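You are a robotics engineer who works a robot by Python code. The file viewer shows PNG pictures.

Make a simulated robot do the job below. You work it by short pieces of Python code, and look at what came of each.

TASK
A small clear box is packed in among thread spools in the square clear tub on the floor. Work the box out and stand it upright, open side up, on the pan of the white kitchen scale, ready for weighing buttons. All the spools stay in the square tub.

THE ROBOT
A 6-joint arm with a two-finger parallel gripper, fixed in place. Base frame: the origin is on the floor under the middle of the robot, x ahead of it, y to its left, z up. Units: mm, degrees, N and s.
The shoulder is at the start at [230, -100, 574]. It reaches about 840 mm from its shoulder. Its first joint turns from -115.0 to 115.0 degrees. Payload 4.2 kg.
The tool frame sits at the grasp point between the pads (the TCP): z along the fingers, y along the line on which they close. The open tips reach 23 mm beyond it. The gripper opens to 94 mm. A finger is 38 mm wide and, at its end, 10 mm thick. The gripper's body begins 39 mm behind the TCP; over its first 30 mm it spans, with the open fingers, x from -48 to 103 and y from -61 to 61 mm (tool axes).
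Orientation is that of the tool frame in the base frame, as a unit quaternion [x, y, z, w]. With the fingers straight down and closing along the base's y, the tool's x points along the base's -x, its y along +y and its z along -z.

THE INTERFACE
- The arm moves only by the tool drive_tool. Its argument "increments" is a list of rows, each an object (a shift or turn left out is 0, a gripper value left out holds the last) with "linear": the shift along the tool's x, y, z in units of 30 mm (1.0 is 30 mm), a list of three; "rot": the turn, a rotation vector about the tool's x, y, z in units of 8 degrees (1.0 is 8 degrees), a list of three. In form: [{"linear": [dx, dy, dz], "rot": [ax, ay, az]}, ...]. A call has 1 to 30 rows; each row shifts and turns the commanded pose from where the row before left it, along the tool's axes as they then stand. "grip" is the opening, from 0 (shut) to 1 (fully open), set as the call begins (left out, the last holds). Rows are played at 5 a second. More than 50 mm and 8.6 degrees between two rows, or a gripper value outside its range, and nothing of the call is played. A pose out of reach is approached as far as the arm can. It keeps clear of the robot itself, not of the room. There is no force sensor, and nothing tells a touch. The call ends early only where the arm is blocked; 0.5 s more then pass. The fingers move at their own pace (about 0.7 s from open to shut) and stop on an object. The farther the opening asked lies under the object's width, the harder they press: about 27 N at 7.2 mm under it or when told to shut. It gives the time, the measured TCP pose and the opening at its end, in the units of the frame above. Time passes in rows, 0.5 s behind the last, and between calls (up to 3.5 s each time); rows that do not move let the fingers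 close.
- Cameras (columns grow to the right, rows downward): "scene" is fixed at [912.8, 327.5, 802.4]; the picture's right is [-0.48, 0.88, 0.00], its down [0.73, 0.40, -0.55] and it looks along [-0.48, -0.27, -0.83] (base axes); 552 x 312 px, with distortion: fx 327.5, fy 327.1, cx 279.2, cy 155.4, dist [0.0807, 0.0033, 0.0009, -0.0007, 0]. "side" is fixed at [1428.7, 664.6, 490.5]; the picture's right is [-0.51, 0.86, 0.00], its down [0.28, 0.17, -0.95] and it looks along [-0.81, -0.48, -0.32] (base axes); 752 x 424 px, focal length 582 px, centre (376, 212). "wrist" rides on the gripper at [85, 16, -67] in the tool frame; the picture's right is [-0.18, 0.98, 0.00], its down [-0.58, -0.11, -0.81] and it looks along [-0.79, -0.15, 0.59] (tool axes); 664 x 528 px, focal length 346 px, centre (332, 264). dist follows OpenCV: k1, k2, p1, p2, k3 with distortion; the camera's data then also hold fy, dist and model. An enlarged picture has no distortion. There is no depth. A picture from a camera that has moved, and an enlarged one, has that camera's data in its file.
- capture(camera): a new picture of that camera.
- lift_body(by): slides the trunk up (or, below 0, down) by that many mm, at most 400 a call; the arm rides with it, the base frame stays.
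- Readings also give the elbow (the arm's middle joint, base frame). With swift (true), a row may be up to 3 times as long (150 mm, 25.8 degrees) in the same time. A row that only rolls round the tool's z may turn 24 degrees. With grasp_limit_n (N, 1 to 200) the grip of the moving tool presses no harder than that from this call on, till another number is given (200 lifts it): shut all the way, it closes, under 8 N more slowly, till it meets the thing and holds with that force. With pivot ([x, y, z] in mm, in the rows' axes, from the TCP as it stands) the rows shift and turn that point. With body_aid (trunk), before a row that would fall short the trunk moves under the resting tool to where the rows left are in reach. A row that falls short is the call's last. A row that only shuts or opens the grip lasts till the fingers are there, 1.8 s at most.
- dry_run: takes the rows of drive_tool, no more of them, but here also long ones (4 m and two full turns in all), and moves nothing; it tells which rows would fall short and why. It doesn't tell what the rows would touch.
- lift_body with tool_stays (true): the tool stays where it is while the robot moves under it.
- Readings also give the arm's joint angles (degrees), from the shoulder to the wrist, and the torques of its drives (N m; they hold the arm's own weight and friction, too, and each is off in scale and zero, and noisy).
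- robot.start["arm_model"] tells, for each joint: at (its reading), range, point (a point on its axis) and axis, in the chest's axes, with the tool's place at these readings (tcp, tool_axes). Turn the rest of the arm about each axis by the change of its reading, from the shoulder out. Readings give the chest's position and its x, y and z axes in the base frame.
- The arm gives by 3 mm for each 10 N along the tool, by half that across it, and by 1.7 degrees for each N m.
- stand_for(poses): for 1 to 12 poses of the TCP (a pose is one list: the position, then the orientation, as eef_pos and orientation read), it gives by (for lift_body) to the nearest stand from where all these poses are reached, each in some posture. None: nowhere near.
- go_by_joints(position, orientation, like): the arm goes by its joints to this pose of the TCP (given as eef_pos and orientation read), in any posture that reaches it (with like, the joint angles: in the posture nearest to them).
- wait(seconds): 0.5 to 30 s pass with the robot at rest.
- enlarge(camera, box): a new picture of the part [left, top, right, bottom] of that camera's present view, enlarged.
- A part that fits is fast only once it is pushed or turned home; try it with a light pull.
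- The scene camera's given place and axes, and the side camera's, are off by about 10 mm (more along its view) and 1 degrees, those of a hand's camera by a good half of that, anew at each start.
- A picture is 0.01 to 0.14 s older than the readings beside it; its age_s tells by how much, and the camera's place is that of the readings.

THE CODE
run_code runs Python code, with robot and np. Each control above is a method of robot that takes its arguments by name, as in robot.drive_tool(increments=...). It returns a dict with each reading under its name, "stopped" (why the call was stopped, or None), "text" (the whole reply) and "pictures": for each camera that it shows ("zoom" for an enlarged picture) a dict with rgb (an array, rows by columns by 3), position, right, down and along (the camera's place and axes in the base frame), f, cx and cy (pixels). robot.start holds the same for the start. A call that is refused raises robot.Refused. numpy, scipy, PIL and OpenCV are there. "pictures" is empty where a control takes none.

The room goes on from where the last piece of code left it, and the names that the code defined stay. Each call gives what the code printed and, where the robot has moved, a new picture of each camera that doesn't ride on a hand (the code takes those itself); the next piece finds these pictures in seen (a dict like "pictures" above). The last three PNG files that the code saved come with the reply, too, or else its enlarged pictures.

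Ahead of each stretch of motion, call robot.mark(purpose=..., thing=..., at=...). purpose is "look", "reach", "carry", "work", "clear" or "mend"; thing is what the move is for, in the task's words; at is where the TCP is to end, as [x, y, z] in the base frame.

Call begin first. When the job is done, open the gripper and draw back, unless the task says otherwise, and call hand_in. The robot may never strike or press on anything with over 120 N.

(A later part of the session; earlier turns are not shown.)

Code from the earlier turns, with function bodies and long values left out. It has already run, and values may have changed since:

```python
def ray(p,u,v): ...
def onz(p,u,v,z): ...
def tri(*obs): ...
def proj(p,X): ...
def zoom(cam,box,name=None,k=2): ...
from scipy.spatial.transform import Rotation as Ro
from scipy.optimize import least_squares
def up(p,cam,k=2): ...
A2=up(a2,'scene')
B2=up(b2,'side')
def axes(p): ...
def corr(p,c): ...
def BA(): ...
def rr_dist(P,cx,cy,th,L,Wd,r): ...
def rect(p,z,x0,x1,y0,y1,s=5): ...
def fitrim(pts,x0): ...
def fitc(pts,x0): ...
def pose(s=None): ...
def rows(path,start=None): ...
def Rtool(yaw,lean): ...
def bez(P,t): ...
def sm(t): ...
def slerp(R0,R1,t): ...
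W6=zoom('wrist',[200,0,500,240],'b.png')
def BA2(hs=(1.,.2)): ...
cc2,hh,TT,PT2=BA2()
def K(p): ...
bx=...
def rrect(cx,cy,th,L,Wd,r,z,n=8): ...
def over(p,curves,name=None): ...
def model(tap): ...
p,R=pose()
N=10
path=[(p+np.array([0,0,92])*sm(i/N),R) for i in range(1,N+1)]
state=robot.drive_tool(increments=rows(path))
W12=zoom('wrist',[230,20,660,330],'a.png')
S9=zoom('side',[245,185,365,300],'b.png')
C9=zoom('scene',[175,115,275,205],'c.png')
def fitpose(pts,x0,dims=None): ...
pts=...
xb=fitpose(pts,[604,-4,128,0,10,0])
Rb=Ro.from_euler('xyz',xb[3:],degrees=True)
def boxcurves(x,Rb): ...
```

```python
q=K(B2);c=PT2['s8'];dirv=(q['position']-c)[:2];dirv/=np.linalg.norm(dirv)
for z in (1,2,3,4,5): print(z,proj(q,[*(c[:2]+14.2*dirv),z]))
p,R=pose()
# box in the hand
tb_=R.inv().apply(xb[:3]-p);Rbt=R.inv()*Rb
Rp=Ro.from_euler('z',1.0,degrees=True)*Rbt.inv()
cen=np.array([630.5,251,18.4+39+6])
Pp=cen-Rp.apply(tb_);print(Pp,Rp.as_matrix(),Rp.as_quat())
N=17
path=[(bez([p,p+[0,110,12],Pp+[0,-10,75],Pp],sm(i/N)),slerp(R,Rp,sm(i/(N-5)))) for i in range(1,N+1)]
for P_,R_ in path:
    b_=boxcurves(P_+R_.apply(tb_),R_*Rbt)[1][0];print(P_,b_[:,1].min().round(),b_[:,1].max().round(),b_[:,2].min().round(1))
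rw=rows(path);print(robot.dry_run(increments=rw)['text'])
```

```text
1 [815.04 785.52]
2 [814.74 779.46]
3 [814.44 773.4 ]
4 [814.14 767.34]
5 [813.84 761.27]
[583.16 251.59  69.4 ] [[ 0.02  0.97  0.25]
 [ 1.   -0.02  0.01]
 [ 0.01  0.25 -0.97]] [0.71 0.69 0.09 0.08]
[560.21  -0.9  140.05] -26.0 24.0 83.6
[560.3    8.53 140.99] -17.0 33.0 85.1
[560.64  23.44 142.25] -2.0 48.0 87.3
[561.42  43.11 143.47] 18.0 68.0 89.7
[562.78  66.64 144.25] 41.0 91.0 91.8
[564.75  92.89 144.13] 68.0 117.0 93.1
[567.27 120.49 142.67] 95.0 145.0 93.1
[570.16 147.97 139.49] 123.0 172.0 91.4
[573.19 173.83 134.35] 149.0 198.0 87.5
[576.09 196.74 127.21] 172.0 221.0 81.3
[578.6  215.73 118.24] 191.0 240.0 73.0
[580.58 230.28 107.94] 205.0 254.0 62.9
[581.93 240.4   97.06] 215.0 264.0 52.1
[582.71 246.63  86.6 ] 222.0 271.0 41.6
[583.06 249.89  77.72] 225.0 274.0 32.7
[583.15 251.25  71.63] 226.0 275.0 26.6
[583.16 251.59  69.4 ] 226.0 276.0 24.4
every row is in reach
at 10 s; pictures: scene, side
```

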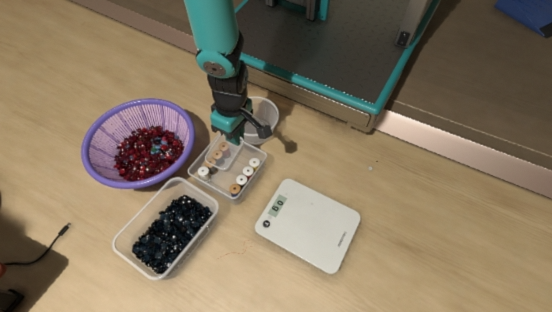

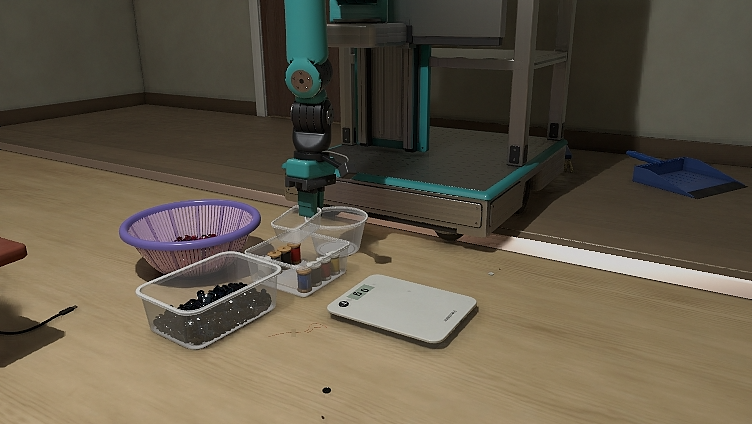

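```python
robot.mark(purpose='carry',thing='small clear box',at=(Pp-[0,0,7]).tolist())
state=robot.drive_tool(increments=rw);print(state['text'])
W13=zoom('wrist',[230,20,660,330],'a.png')
S10=zoom('side',[345,255,455,335],'b.png')
C10=zoom('scene',[255,180,355,270],'c.png')
```

```text
t: 13.5
eef_pos: [584.2, 251.3, 67.4]
orientation: [0.709, 0.694, 0.093, 0.084]
gripper_width: 6.2
joint angles: [-50.2, 92.0, 0.0, 72.2, 10.6, 6.0, 139.4]
joint torques: [-0.19, -21.84, -0.09, -3.79, 0.23, -0.19, 0.02]
elbow: [453.7, 167.1, 525.4]
joints allow a turn about the tool's z of: [30.0, -310.0]
trunk travel left (down, up): [-169.0, 821.0]
chest position: [229.1, 0.1, 574.5]
chest axes: [[1.0, 0.0, 0.0009], [0.0, 1.0, 0.0001], [-0.0009, -0.0001, 1.0]]
at 14 s; pictures: scene, side, a.png, b.png, c.png
```

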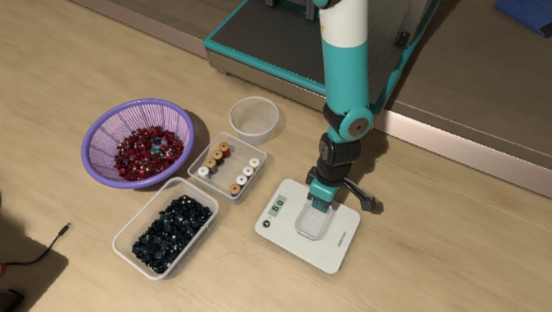

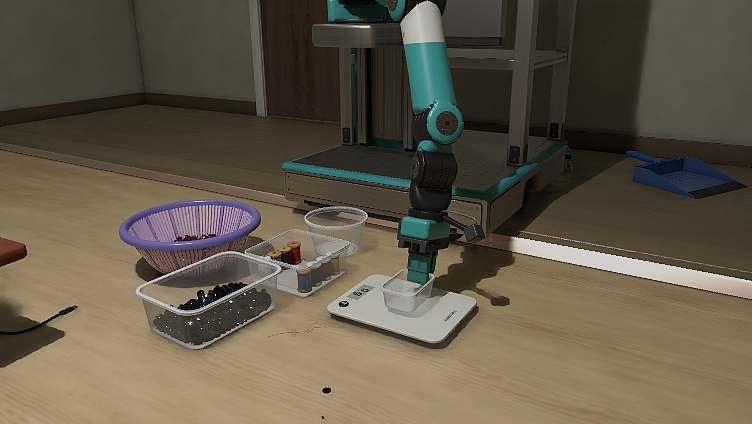

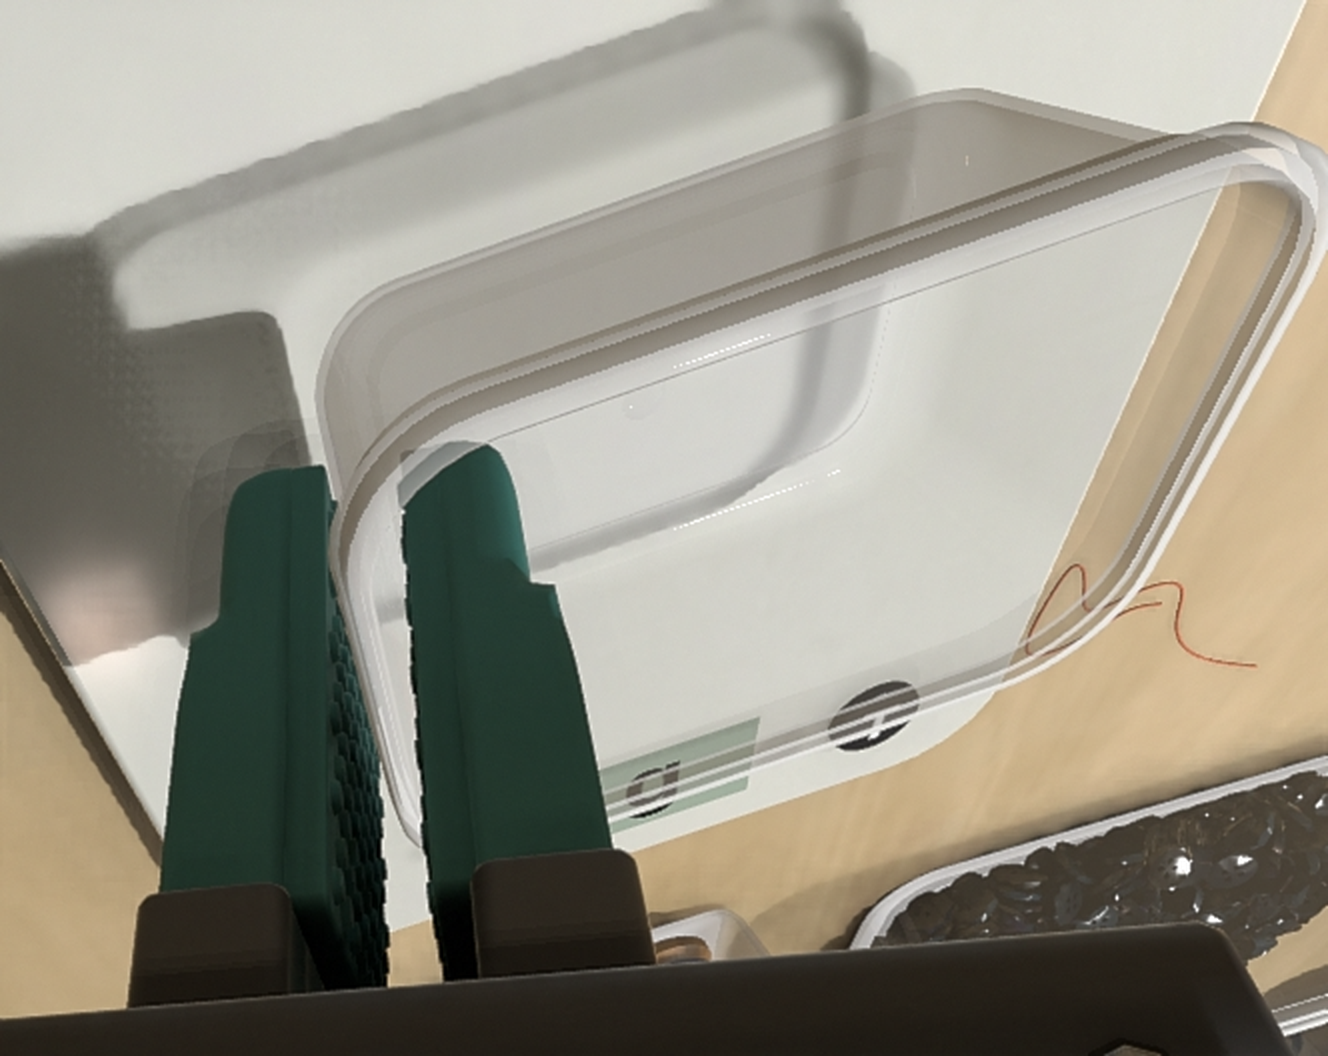

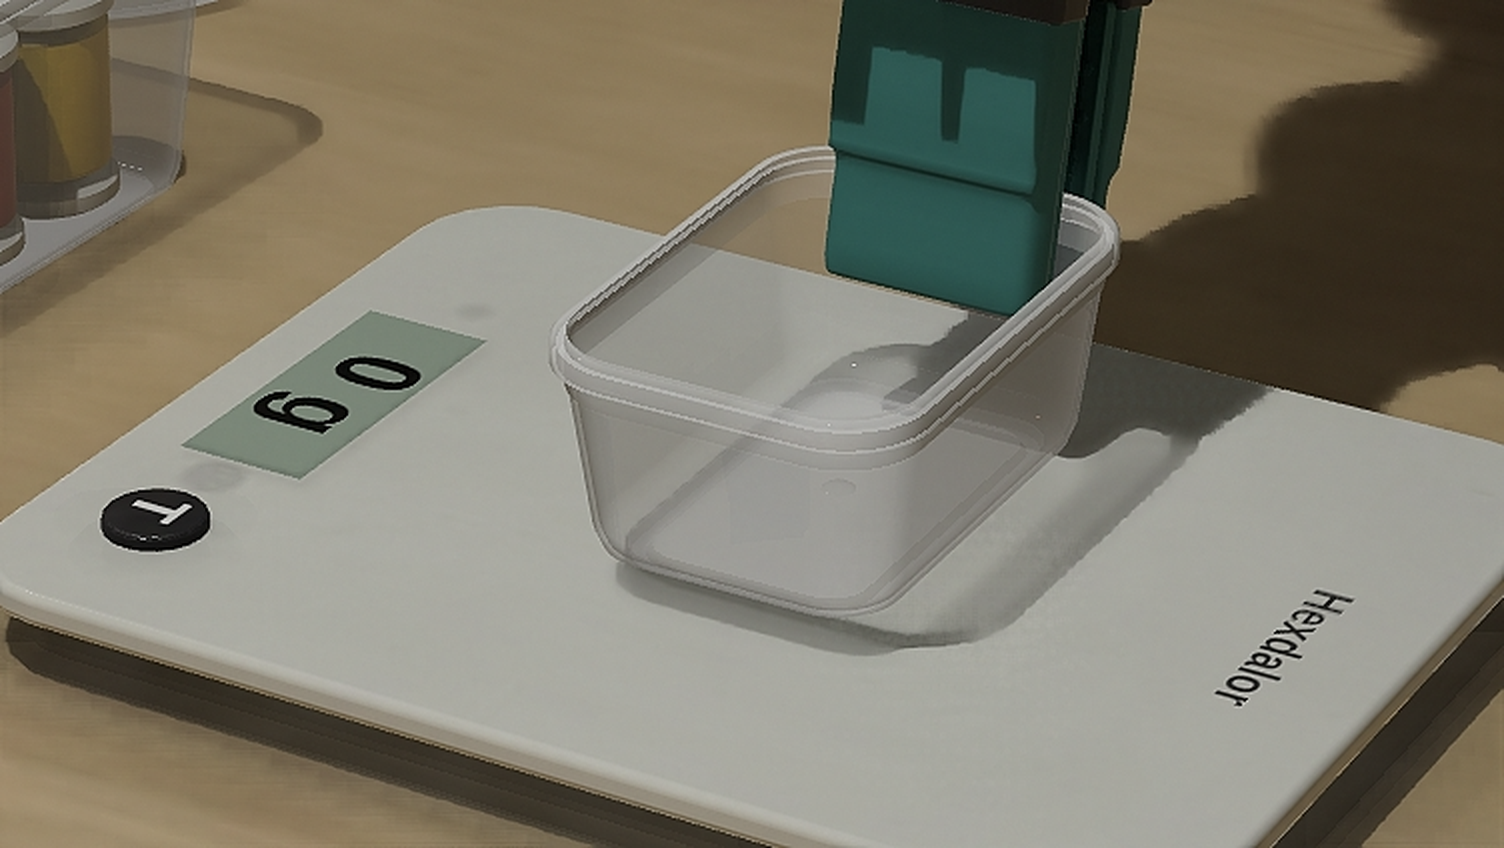

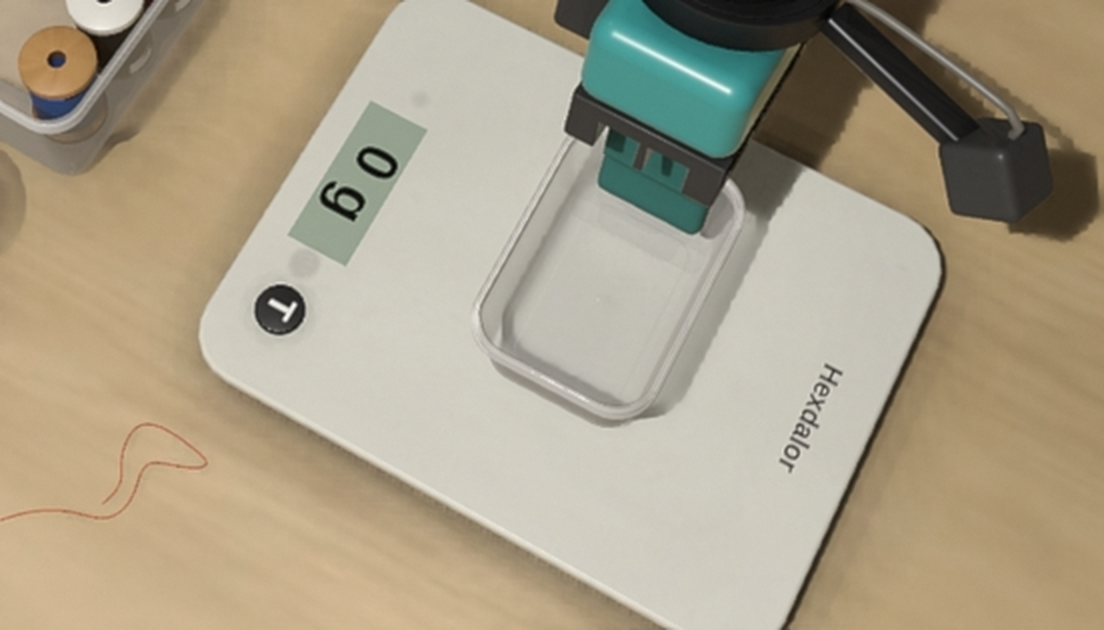

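```python
pts=[(S10,u,v) for u,v in [(815,153),(760,177),(700,225),(620,290),(560,340),(590,369),(700,402),(820,433),(900,425),(970,365),(1050,293),(1109,232)]]+\
 [(C10,u,v) for u,v in [(565,150),(530,212),(495,275),(477,318),(505,362),(560,392),(615,414),(655,392),(690,322),(725,252),(739,212)]]
x2=fitpose(pts,[630,251,62,0,0,0])
print('dimple',tri((K(S10),840,487),(K(C10),599,299),(K(W13),640,402)))
print('dimple in tub',tri((K(W6),1020,240),(K(A2),548,387)))
print('pan',tri((K(S10),299,478),(K(C10),346,266),(K(W13),760,717)))
```

```text
[630.87 251.15  62.25   1.91   1.06   0.66] [-0.6   0.48  0.42  0.45  0.25  1.35  0.14 -0.64 -0.41  0.41  0.24  0.56
  0.65  0.22 -0.05  0.57  0.06 -0.56  0.14  0.46  0.3   0.12  0.88]
dimple (array([629.6, 250.6,  25.5]), [0.6, 0.9, 0.6])
dimple in tub (array([606.1,  -5.7,   2.9]), [0.3, 0.3])
pan (array([659.8, 166.2,  18.6]), [0.3, 0.3, 0.5])
at 14 s; pictures: none, as the robot has not moved
```

```python
p,R=pose()
path=[(p+np.array([0,0,-5.5])*sm(i/3),R) for i in range(1,4)]
state=robot.drive_tool(increments=rows(path));print(state['text'])
S11=zoom('side',[345,255,455,335],'b.png')
W14=zoom('wrist',[230,20,660,330],'a.png')
```

```text
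t: 14.6
eef_pos: [584.2, 251.7, 63.0]
orientation: [0.709, 0.694, 0.092, 0.083]
gripper_width: 6.2
joint angles: [-50.1, 92.9, 0.0, 71.2, 10.6, 6.1, 139.4]
joint torques: [-0.14, -21.62, -0.18, -4.11, 0.3, -0.18, 0.02]
elbow: [452.2, 167.8, 522.2]
joints allow a turn about the tool's z of: [30.0, -310.0]
trunk travel left (down, up): [-169.0, 821.0]
chest position: [229.1, 0.1, 574.5]
chest axes: [[1.0, 0.0, 0.0009], [0.0, 1.0, 0.0001], [-0.0009, -0.0001, 1.0]]
at 15 s; pictures: scene, side, b.png, a.png
```

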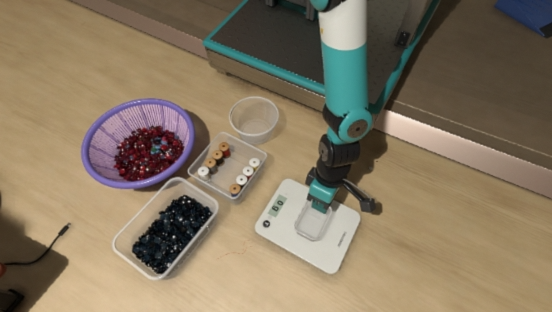

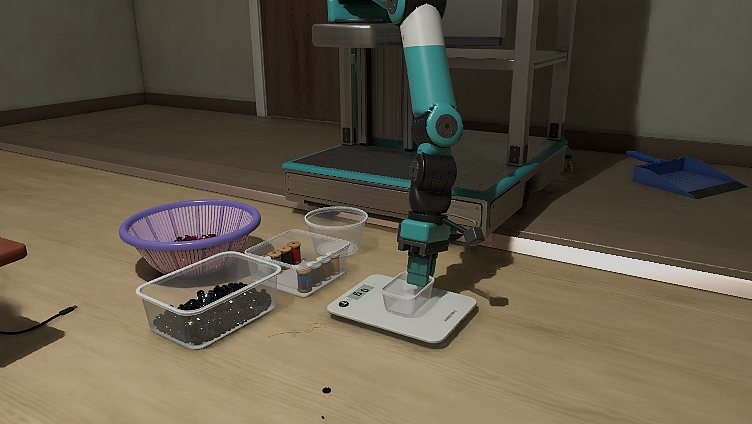

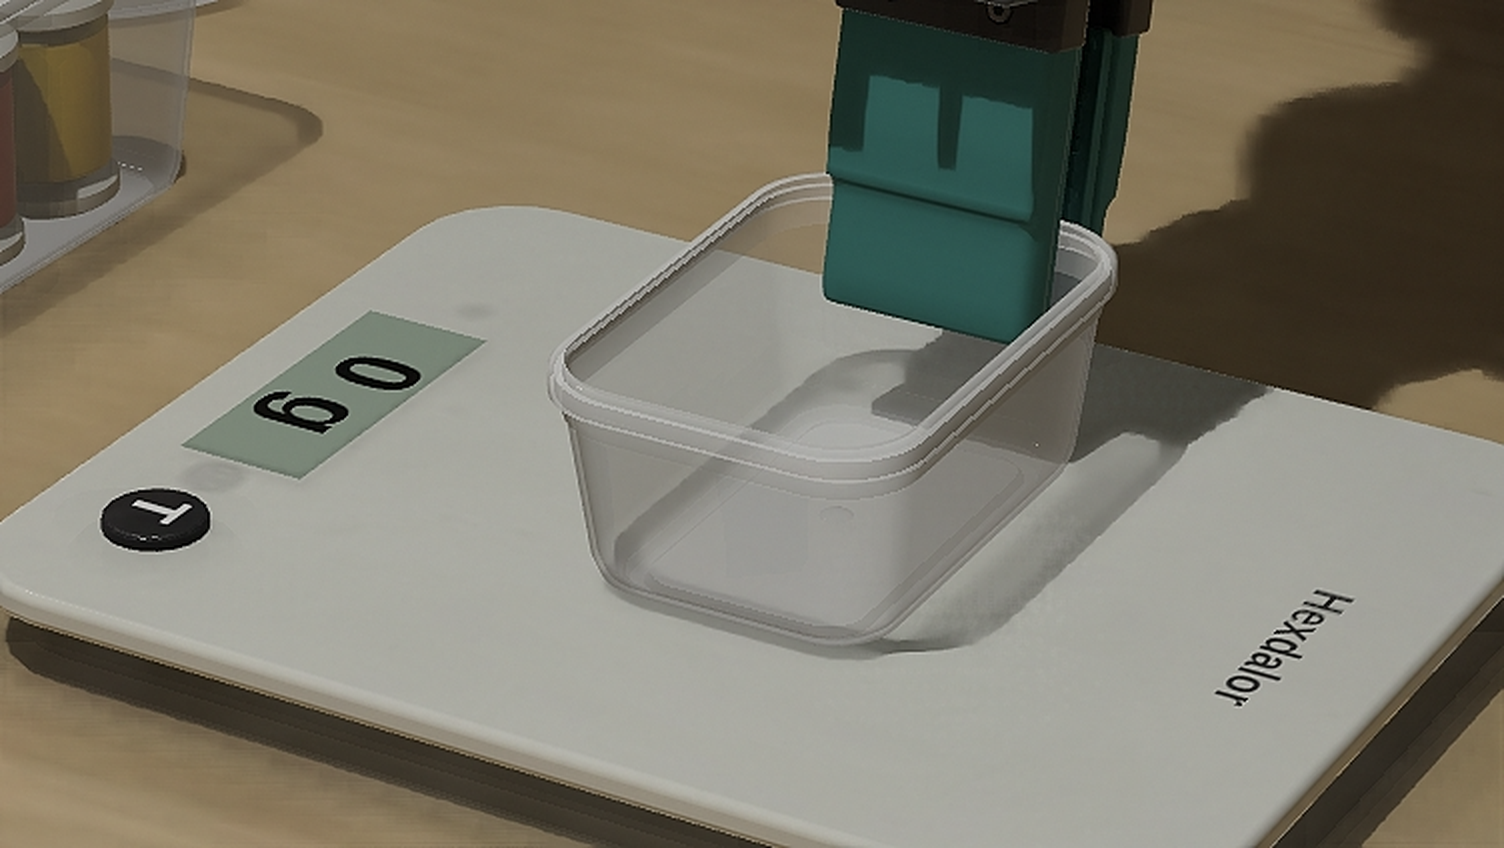

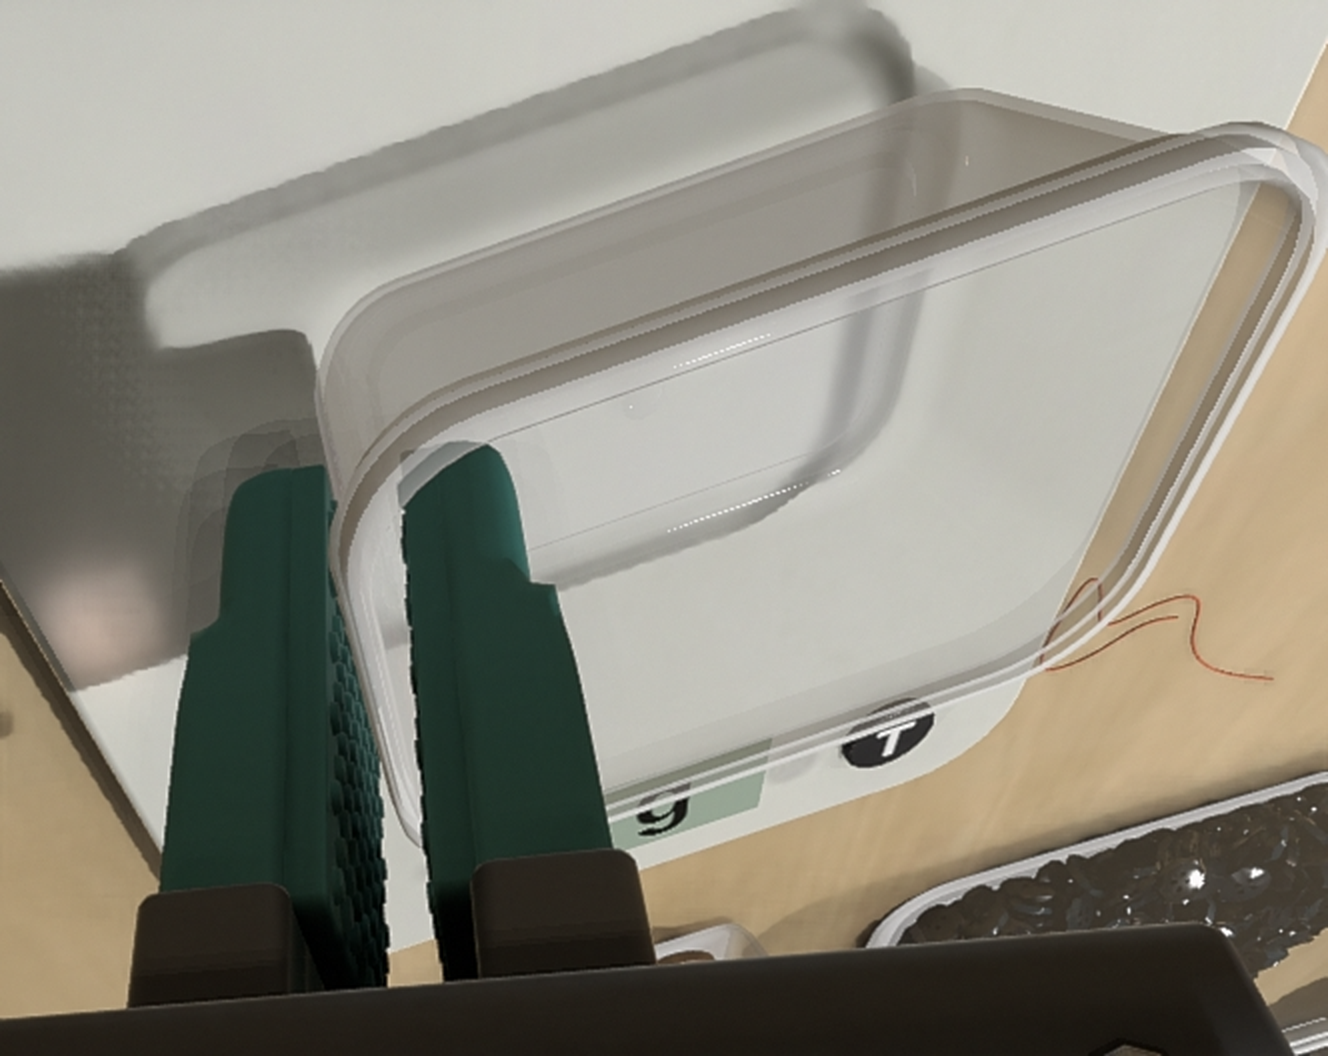

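```python
p,R=pose()
state=robot.drive_tool(increments=rows([(p+[0,0,-2.2],R)]));print(state['text'])
S12=zoom('side',[345,255,455,335],'b.png')
```

```text
t: 15.1
eef_pos: [585.2, 252.1, 60.6]
orientation: [0.709, 0.693, 0.094, 0.088]
gripper_width: 6.2
joint angles: [-50.4, 93.1, 0.0, 70.9, 11.1, 6.0, 139.5]
joint torques: [-0.34, -20.57, 0.49, -3.41, 0.1, -0.01, -0.02]
elbow: [451.1, 167.3, 518.8]
joints allow a turn about the tool's z of: [30.0, -310.0]
trunk travel left (down, up): [-169.0, 821.0]
chest position: [229.1, 0.1, 574.6]
chest axes: [[1.0, 0.0, 0.001], [0.0, 1.0, 0.0002], [-0.001, -0.0002, 1.0]]
at 15 s; pictures: scene, side, b.png
```

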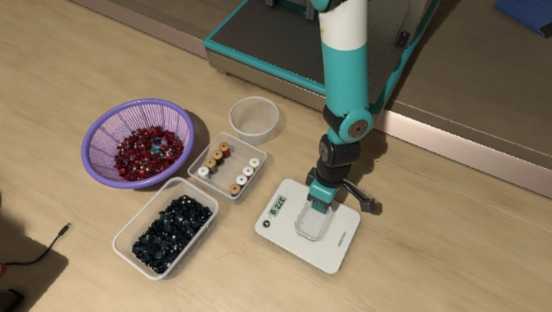

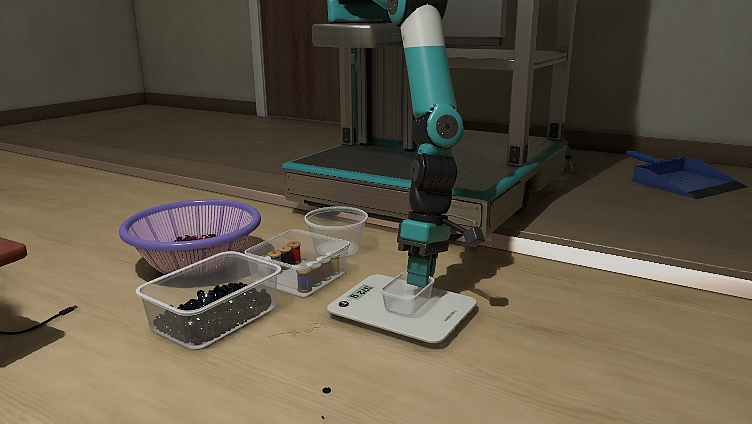

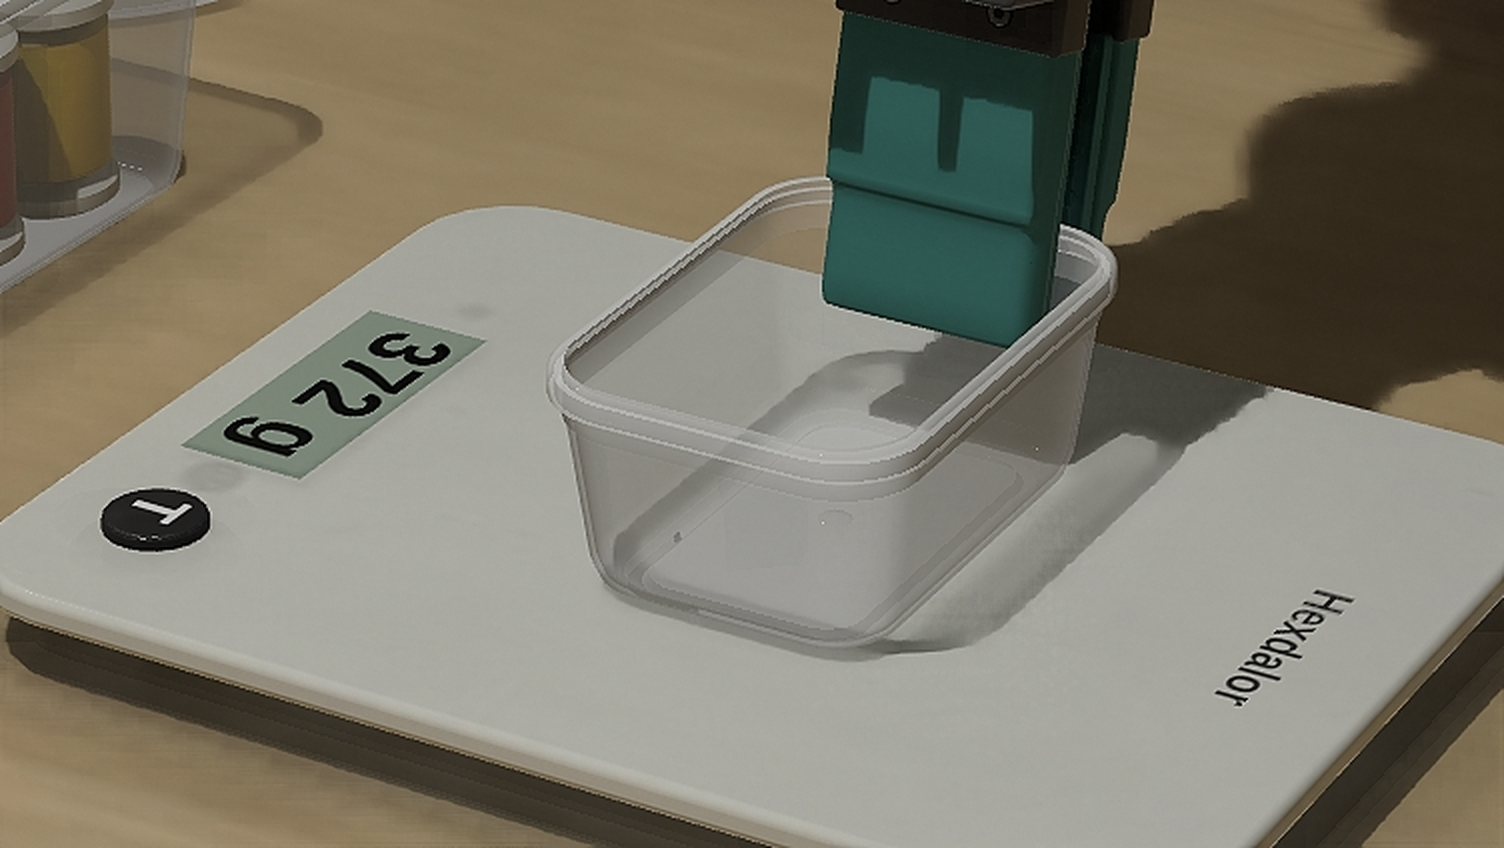

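```python
p,R=pose();E=p+np.array([-45,0,135])
robot.mark(purpose='clear',thing='small clear box',at=E.tolist())
state=robot.drive_tool(increments=[{'linear':[0,0,0]}],grip=0.3);print(state['gripper_width'],state['stopped'])
N=9
path=[(bez([p,p+[-6,0,70],E],sm(i/N)),slerp(R,Rtool(1,4),sm((i-2)/(N-2)))) for i in range(1,N+1)]
state=robot.drive_tool(increments=rows(path,(p,R)),grip=1);print(state['text'])
S13=zoom('side',[235,215,485,355],'a.png')
C13=zoom('scene',[180,120,370,280],'b.png')
C14=zoom('scene',[70,85,300,290],'c.png')
```

```text
28.2 None
t: 17.7
eef_pos: [540.2, 251.7, 195.0]
orientation: [0.699, 0.714, 0.022, 0.02]
gripper_width: 93.9
joint angles: [-49.9, 70.0, 0.0, 94.1, 2.5, 13.6, 138.1]
joint torques: [-0.18, -21.33, -0.06, -4.1, -0.04, 0.08, 0.01]
elbow: [451.0, 161.2, 660.4]
joints allow a turn about the tool's z of: [30.0, -310.0]
trunk travel left (down, up): [-169.0, 821.0]
chest position: [229.1, 0.1, 574.5]
chest axes: [[1.0, 0.0, 0.0009], [0.0, 1.0, 0.0001], [-0.0009, -0.0001, 1.0]]
at 18 s; pictures: scene, side, a.png, b.png, c.png
```

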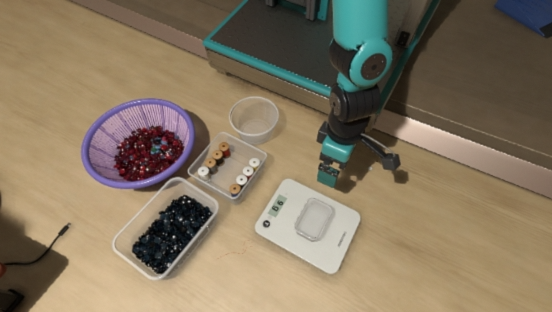

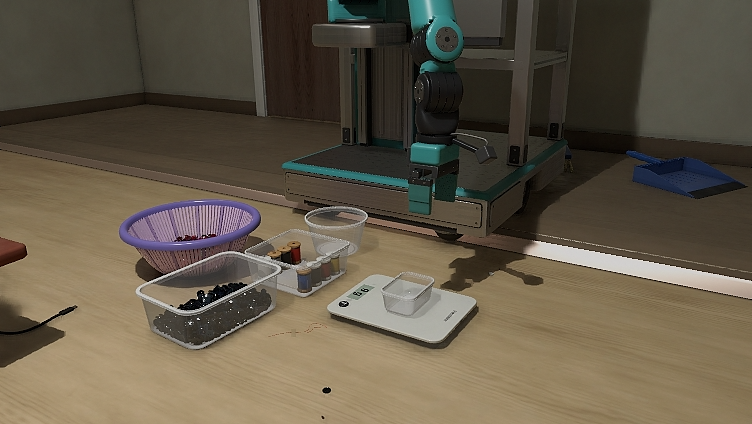

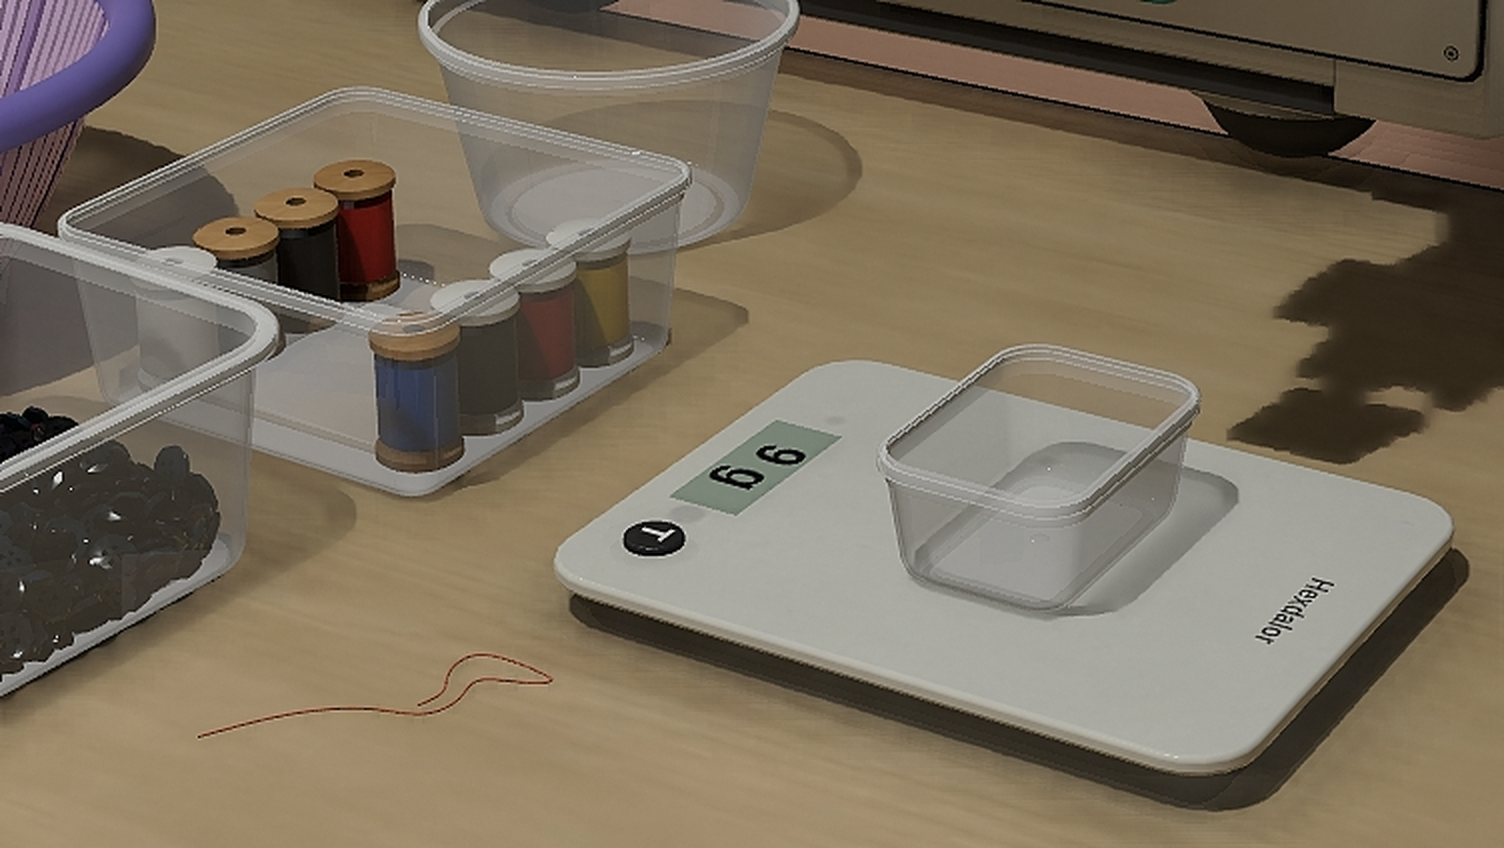

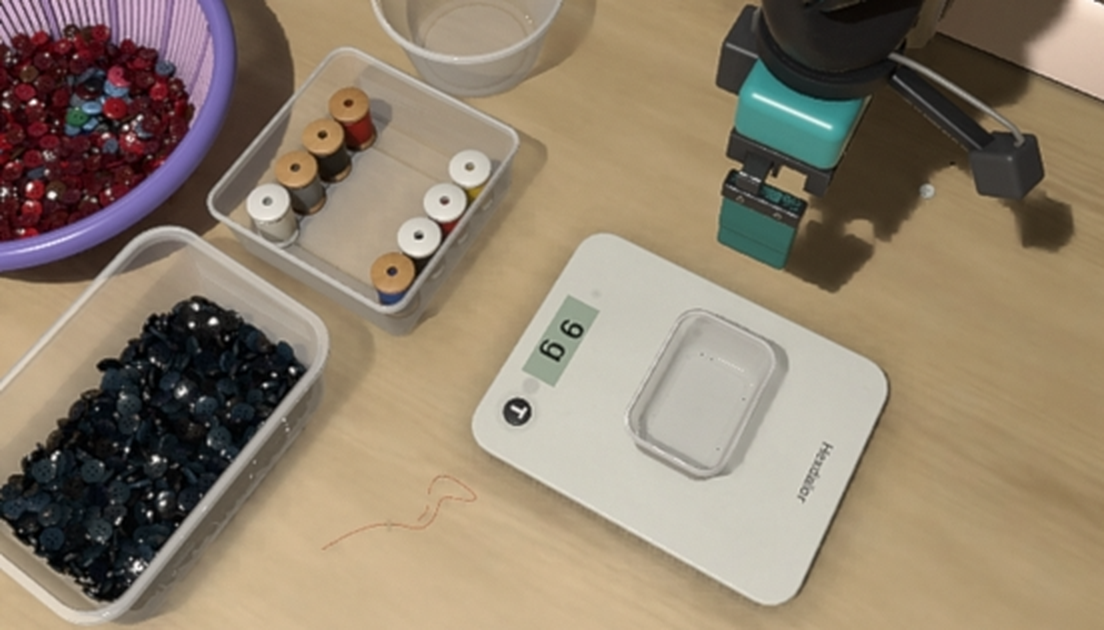

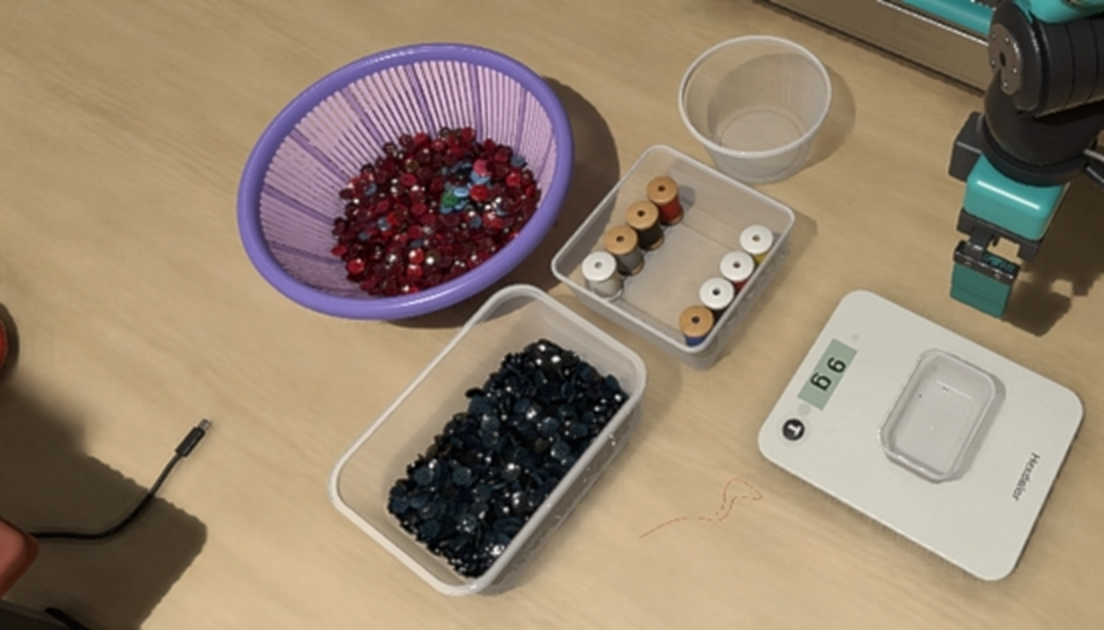

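Request:
hand_in()

```text
Handed in.
```

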